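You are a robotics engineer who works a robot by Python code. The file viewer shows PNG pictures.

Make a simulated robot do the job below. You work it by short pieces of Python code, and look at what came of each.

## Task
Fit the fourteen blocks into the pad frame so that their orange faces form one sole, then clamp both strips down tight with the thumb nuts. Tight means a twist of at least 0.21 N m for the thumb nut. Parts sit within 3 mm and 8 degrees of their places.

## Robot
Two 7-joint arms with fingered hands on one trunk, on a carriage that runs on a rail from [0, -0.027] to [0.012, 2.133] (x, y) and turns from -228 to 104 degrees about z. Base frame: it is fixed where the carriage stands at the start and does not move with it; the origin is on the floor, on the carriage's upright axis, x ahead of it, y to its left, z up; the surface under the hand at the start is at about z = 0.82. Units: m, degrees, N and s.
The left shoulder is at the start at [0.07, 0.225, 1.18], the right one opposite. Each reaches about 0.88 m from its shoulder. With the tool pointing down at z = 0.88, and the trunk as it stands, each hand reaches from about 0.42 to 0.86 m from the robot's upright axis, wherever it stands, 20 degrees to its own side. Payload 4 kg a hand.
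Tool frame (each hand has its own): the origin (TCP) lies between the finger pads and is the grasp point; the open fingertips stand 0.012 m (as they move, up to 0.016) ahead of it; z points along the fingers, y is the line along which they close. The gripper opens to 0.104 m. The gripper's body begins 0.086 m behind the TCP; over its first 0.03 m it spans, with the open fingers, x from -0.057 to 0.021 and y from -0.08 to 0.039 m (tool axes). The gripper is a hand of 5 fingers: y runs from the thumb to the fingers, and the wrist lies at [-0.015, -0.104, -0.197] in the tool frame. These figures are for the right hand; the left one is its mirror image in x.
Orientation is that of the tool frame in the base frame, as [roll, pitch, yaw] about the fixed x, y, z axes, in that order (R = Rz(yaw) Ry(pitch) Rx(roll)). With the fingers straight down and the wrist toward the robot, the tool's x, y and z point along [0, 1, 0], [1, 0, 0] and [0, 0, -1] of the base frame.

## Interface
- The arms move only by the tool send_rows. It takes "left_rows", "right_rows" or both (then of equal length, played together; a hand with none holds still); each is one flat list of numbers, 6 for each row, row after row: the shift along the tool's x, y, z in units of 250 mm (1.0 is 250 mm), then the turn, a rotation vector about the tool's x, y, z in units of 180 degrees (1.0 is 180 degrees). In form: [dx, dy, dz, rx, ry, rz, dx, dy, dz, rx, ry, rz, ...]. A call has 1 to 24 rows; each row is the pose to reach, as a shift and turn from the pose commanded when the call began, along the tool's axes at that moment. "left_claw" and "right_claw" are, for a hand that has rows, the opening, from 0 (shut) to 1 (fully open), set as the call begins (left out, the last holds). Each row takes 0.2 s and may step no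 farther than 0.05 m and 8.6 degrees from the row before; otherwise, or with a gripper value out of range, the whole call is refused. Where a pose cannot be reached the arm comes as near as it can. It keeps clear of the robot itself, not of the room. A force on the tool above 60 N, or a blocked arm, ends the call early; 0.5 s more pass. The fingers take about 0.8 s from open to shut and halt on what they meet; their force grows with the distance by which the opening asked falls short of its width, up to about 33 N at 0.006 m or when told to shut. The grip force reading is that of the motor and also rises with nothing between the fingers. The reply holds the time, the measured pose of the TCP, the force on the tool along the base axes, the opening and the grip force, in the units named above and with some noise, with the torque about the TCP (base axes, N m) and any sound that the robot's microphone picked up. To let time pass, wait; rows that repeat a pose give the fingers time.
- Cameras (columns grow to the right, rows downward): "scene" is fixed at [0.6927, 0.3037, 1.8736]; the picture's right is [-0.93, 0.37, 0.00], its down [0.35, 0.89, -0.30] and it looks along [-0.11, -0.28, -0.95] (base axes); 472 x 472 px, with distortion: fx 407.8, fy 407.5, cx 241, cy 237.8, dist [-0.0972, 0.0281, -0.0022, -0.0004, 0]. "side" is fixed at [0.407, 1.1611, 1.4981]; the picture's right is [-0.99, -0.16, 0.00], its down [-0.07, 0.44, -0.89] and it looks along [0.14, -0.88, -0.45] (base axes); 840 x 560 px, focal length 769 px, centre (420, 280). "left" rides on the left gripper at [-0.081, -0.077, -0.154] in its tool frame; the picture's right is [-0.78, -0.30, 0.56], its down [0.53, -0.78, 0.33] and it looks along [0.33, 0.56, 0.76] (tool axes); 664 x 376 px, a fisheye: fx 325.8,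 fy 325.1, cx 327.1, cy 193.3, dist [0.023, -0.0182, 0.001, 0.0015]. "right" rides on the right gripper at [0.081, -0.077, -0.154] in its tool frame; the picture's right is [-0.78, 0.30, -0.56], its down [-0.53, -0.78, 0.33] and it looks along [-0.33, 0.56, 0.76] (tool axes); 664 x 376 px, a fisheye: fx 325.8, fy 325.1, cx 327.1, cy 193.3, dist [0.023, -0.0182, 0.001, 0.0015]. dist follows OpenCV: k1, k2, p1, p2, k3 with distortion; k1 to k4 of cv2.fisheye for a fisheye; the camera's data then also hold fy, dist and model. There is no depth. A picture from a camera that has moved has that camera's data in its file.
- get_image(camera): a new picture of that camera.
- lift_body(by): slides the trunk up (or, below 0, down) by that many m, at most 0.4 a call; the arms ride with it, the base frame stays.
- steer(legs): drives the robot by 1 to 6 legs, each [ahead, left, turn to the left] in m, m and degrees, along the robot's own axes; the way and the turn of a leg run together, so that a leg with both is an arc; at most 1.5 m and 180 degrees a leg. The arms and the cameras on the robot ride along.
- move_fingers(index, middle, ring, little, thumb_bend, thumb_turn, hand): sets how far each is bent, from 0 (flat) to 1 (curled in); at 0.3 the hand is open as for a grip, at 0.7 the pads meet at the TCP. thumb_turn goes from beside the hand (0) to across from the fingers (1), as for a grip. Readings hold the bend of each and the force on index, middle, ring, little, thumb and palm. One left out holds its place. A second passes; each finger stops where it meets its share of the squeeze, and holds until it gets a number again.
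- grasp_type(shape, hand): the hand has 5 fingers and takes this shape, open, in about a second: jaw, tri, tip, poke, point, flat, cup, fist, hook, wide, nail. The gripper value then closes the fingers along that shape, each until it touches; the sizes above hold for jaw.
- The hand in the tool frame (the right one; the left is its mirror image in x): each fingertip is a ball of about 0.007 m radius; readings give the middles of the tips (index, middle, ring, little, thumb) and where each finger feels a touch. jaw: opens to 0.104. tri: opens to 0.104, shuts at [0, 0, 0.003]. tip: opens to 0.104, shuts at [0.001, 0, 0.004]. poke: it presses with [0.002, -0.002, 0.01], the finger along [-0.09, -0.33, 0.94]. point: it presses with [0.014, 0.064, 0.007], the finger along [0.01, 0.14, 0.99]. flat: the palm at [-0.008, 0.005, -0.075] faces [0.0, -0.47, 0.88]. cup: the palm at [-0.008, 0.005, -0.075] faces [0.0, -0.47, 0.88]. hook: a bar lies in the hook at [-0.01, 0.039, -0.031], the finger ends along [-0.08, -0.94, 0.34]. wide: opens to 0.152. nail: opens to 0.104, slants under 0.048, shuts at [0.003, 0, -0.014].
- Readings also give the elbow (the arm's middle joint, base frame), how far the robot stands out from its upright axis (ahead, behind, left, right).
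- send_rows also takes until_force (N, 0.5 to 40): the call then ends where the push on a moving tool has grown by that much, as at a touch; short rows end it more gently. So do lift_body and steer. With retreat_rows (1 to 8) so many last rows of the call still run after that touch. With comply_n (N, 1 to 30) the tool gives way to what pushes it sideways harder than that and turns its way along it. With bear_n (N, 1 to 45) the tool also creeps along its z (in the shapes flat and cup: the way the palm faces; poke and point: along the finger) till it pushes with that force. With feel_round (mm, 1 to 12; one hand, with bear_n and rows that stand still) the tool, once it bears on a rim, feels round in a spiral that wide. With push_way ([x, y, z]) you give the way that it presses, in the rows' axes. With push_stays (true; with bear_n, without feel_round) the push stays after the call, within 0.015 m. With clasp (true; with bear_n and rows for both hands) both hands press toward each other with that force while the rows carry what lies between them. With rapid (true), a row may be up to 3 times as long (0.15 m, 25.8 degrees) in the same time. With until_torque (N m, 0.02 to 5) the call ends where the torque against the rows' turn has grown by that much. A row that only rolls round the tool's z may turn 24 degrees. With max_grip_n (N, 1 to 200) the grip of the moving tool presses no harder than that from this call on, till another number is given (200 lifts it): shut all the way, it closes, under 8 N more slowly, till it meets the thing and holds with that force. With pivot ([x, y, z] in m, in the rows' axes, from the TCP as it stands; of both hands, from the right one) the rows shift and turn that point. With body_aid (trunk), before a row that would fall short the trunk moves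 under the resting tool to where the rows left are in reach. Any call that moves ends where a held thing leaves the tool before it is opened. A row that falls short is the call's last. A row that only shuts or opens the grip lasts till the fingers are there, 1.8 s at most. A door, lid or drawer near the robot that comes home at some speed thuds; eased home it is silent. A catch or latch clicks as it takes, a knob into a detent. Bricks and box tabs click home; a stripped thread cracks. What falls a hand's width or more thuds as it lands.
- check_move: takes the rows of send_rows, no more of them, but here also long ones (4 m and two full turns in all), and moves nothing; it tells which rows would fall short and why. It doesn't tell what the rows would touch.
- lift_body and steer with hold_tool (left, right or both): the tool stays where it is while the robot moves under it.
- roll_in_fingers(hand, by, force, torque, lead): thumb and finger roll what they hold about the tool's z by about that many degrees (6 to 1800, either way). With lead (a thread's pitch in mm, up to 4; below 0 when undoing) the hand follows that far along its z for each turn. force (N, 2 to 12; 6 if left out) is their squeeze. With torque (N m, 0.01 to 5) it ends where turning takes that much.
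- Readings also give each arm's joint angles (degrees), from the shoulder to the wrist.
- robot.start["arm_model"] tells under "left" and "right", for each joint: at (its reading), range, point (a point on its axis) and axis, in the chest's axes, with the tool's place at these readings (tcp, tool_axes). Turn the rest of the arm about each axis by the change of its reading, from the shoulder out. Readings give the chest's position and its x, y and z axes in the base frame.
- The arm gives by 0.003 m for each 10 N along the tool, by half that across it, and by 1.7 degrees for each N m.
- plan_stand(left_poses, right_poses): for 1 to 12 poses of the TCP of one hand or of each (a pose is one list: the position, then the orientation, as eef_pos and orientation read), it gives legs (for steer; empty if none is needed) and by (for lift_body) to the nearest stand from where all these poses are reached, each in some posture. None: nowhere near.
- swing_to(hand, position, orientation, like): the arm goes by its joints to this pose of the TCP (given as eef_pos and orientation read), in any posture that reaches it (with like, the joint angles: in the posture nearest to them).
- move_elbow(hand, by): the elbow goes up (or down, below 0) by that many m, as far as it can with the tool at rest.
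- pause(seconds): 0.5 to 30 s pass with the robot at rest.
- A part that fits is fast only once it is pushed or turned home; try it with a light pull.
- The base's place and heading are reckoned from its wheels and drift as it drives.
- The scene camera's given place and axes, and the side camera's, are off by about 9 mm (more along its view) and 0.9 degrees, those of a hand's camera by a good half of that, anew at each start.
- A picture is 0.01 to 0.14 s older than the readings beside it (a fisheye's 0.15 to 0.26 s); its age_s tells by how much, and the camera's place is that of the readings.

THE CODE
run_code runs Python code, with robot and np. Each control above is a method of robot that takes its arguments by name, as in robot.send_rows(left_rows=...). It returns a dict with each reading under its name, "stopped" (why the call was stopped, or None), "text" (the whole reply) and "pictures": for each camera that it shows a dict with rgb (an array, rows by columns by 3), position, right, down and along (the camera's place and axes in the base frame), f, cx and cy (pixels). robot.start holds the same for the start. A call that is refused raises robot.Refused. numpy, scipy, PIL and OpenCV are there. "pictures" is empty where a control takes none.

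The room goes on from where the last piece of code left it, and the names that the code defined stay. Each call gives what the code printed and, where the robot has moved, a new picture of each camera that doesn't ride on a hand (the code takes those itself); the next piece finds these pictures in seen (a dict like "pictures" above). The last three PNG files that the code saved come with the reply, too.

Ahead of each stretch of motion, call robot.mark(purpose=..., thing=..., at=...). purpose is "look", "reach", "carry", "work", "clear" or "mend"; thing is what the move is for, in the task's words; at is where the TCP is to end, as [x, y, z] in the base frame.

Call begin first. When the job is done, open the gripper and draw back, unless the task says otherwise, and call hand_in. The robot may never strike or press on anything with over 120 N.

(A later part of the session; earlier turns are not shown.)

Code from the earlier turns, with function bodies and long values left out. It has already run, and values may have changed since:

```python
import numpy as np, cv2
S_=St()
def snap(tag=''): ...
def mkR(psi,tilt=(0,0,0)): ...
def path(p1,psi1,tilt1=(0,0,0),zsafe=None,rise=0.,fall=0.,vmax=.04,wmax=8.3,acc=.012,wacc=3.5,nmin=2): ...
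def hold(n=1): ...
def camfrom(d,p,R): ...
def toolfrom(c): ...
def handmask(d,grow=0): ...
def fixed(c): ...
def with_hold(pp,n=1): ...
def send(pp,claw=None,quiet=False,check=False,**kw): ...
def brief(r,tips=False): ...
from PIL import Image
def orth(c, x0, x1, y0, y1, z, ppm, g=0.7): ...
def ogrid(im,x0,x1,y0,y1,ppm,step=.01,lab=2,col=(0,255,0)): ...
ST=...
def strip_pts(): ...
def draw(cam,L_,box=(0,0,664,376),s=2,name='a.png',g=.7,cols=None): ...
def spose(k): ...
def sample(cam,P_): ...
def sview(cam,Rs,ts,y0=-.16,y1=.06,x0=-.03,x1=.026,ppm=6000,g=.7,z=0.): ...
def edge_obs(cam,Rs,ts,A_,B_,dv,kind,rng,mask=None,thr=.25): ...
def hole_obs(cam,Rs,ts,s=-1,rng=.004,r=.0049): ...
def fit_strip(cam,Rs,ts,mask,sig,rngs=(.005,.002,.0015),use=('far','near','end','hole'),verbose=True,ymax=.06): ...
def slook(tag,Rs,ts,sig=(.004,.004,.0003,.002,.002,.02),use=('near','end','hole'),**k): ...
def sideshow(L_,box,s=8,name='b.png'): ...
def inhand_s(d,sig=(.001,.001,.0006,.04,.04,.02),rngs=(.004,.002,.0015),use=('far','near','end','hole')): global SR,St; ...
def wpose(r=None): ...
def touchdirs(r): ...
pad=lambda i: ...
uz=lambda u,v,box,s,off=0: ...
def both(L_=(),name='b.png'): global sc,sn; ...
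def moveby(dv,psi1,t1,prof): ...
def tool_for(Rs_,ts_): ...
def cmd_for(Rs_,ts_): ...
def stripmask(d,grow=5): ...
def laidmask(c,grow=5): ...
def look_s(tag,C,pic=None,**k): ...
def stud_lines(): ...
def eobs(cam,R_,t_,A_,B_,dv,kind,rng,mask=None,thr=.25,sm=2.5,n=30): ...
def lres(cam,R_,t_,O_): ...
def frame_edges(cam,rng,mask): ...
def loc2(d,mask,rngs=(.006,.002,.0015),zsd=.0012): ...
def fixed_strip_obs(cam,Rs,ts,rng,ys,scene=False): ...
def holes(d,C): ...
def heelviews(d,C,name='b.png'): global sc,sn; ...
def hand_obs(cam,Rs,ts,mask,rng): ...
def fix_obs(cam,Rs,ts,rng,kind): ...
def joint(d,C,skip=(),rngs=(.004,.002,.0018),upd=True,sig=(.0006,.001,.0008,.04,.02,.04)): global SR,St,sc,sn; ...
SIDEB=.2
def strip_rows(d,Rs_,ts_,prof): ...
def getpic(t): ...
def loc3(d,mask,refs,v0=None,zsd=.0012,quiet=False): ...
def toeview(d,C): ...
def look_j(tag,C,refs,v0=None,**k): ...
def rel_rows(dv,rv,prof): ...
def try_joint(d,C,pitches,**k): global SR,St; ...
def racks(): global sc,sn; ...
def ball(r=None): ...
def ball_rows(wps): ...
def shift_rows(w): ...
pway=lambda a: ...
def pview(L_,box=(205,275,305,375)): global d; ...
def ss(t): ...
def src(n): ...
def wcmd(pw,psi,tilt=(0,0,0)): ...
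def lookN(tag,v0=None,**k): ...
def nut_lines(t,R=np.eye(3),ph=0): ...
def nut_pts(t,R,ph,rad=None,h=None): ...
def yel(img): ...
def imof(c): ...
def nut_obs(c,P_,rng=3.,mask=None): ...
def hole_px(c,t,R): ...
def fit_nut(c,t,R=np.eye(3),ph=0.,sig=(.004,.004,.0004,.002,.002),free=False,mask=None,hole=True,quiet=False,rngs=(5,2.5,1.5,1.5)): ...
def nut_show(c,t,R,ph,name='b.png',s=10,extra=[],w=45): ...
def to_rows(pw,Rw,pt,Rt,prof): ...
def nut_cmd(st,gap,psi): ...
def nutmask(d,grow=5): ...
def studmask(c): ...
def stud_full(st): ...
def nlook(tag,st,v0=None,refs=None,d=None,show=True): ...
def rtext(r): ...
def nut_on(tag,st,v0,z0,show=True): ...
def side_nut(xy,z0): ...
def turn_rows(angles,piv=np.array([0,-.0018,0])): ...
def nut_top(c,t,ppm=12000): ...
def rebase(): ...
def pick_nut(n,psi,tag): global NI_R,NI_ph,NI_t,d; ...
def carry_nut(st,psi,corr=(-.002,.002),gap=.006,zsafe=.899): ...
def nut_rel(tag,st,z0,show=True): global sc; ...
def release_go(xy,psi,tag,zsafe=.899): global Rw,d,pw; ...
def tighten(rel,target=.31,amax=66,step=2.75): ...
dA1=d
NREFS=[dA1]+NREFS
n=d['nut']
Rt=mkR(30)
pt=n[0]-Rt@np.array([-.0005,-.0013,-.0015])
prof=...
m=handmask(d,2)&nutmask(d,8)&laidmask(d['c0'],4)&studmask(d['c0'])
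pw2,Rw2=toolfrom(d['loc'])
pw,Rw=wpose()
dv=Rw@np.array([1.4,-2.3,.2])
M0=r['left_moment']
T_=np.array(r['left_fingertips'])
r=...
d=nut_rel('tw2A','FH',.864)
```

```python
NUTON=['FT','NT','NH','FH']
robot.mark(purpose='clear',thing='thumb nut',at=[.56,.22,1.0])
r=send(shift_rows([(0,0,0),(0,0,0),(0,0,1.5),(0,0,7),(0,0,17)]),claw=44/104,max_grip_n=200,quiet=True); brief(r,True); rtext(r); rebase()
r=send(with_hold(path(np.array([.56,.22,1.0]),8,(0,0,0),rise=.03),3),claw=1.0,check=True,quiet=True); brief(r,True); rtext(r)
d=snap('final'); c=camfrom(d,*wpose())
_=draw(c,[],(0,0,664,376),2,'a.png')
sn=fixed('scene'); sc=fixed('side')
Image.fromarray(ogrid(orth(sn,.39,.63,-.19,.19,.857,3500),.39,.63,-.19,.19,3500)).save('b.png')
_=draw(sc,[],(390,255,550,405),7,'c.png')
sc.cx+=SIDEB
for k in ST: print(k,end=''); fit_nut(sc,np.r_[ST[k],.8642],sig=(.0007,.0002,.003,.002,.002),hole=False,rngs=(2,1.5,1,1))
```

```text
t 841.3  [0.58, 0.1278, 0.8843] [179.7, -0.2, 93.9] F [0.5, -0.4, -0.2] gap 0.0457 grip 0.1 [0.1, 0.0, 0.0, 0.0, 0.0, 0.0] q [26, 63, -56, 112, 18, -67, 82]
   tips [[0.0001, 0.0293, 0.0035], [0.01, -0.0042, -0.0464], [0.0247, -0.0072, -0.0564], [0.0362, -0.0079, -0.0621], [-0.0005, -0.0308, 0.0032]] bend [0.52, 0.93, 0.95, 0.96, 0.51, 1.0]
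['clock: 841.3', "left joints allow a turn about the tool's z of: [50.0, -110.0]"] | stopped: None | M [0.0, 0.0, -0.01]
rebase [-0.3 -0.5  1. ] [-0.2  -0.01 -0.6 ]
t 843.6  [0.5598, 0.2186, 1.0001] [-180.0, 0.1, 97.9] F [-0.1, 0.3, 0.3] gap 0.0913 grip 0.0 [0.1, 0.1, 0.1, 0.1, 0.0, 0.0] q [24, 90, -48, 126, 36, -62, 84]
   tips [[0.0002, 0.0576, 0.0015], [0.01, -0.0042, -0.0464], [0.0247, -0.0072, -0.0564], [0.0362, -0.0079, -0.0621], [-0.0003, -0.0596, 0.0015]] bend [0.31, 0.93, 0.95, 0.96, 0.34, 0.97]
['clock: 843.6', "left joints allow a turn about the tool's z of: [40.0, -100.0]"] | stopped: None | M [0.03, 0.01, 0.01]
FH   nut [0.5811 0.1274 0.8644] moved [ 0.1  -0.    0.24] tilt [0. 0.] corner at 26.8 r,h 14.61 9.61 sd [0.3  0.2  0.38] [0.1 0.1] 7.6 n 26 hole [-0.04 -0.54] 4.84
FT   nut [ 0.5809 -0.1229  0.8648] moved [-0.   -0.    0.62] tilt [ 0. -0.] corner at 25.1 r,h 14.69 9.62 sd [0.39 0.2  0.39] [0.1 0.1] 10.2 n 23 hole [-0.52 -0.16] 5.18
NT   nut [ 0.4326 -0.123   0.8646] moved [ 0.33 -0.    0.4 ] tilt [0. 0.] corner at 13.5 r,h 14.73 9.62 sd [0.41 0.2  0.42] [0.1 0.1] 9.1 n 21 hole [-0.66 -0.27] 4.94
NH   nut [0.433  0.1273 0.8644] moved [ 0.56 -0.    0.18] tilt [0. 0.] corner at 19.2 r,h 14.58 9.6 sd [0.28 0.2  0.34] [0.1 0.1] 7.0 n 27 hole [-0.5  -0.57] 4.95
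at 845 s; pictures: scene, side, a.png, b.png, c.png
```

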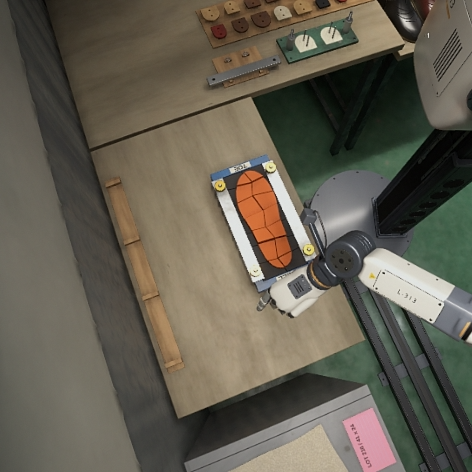

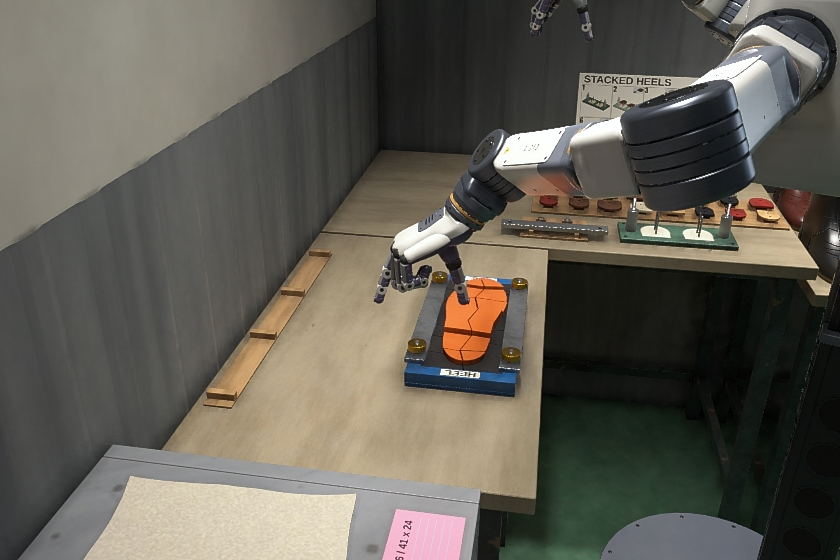

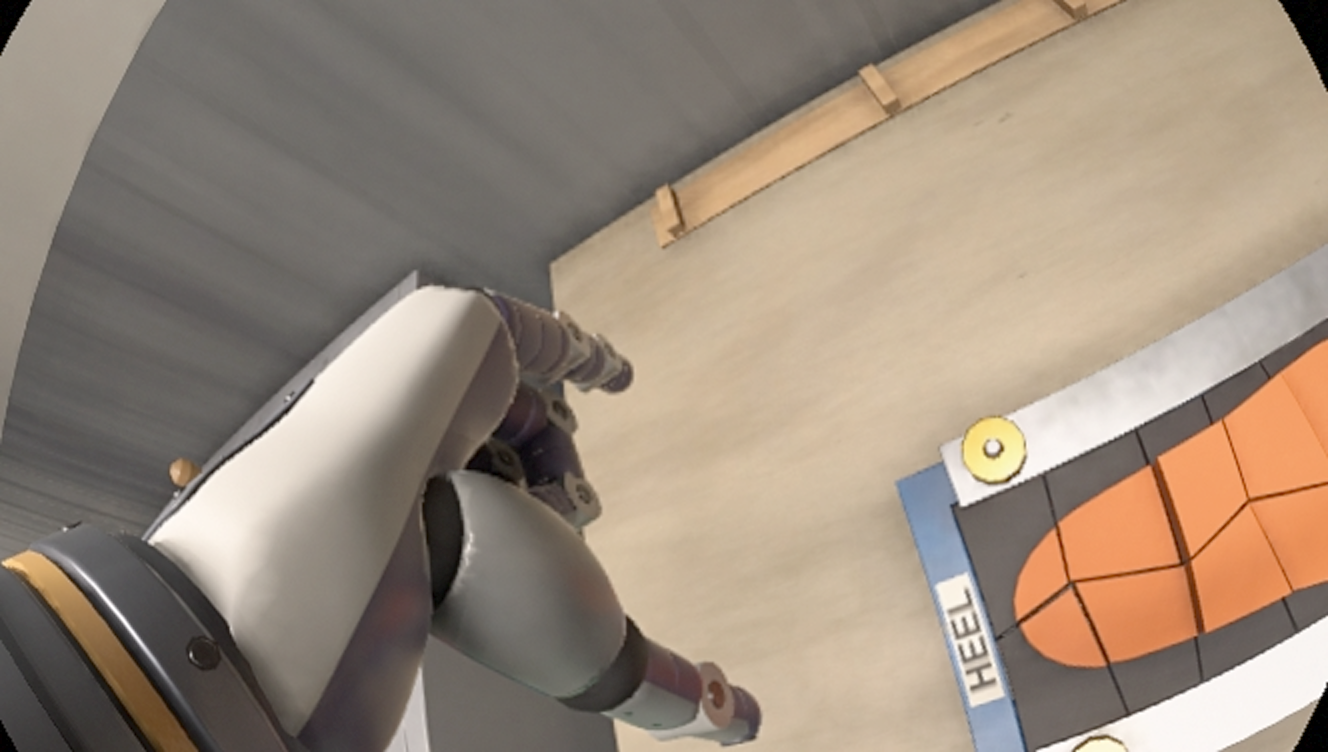

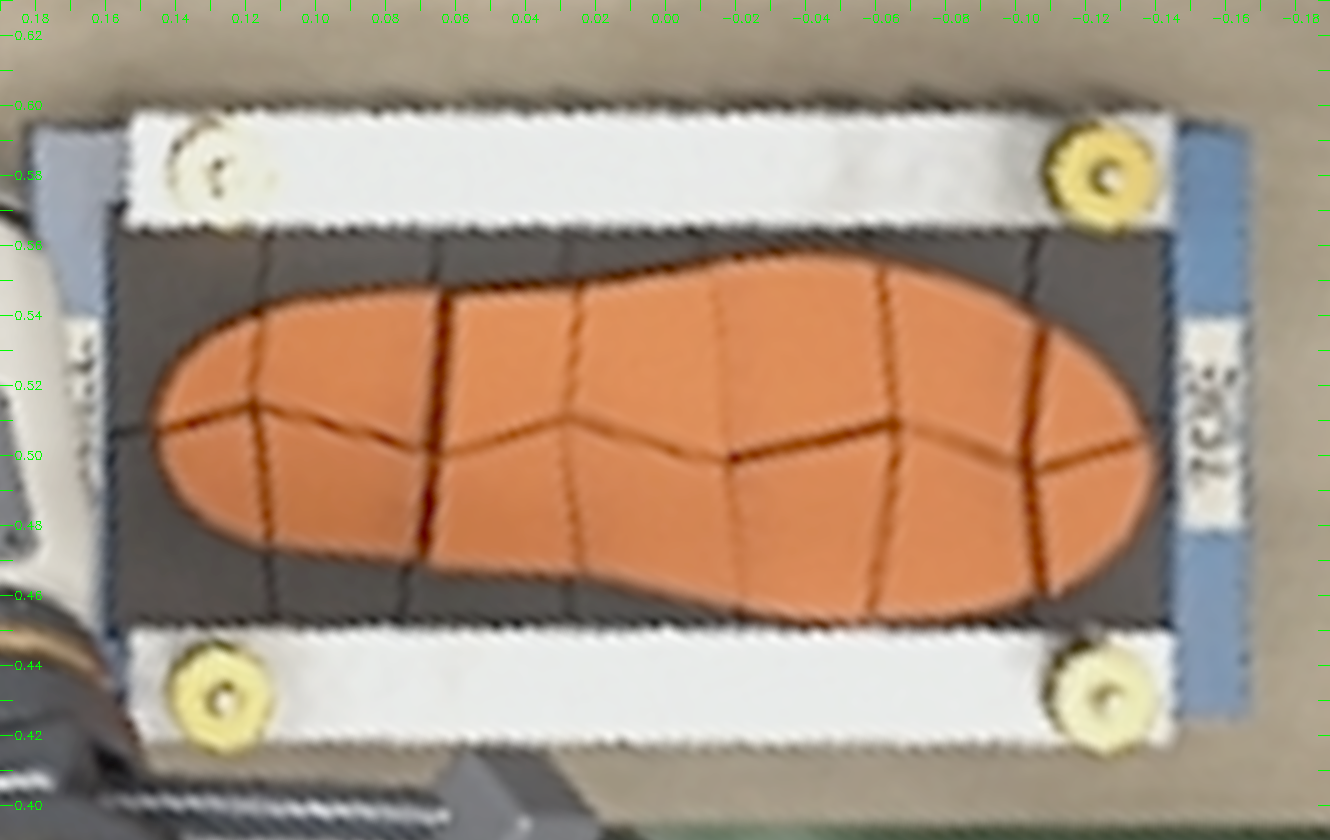

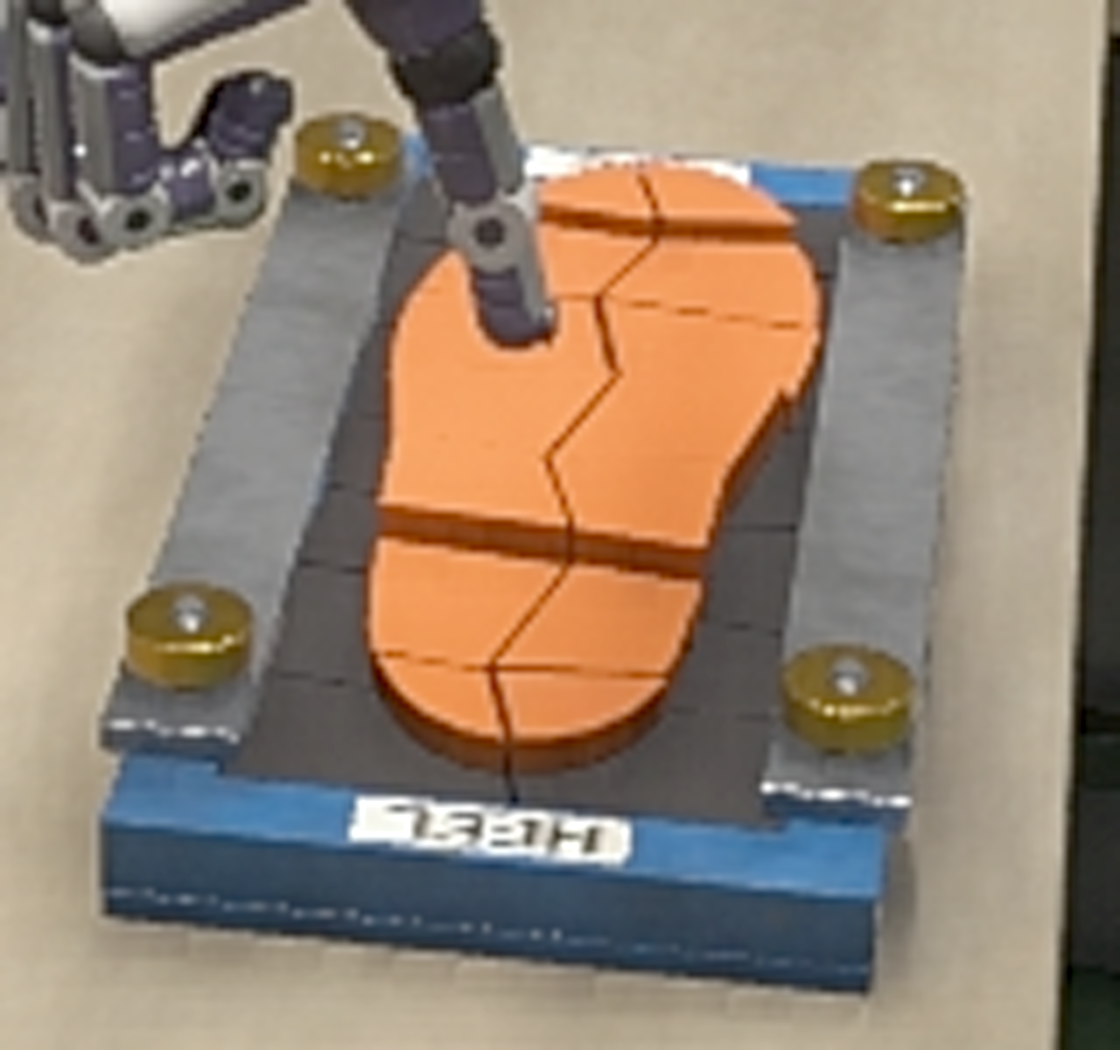

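```python
P0=robot.start['pictures']
a0=np.asarray(P0['scene']['rgb']); a1=np.asarray(seen['scene']['rgb']); b0=np.asarray(P0['side']['rgb']); b1=np.asarray(seen['side']['rgb'])
Image.fromarray(np.hstack([a0,a1])).resize((1652,826),Image.LANCZOS).save('a.png')
Image.fromarray(np.vstack([b0[120:],b1[120:]])).resize((1260,1320),Image.LANCZOS).save('b.png')
```

```text
at 845 s; pictures: a.png, b.png
```

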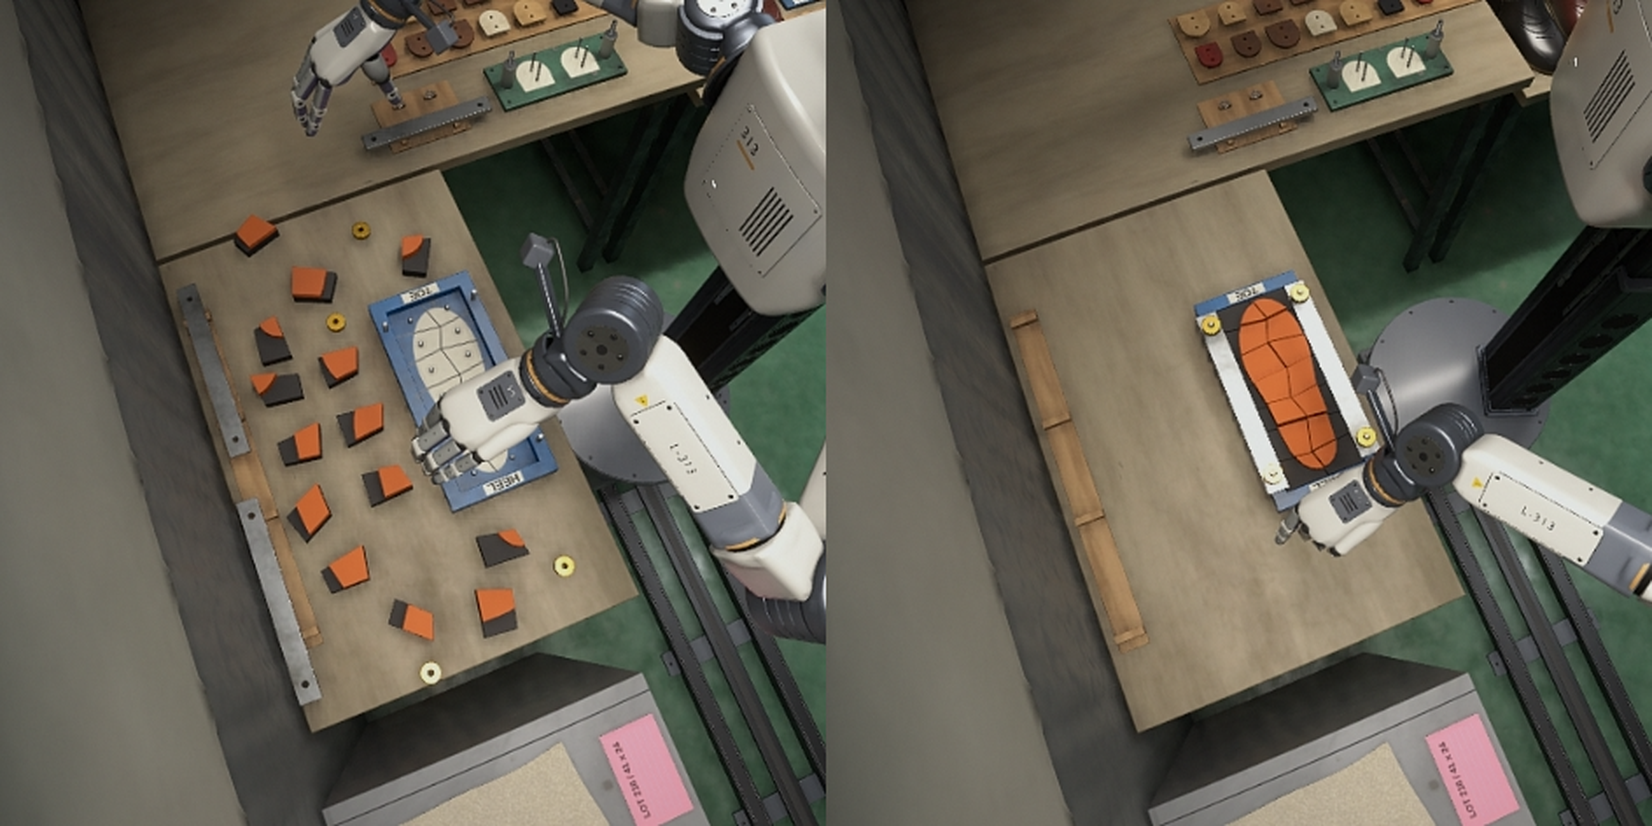

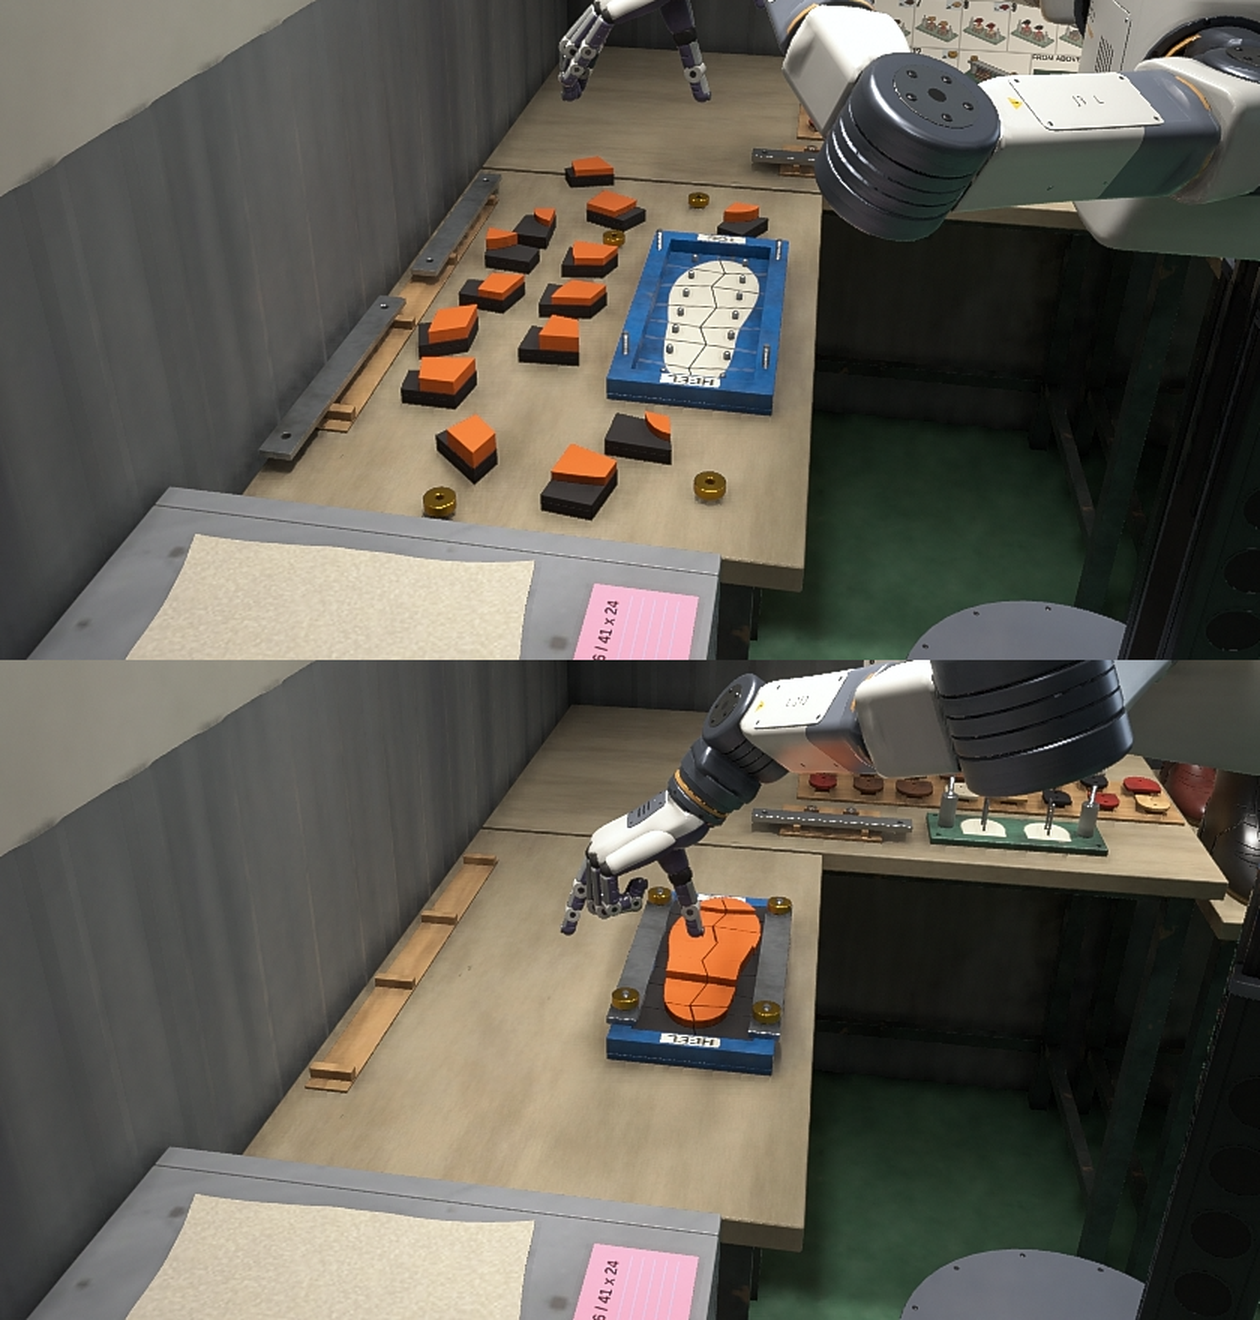

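Request:
hand_in()

```text
Handed in.
```

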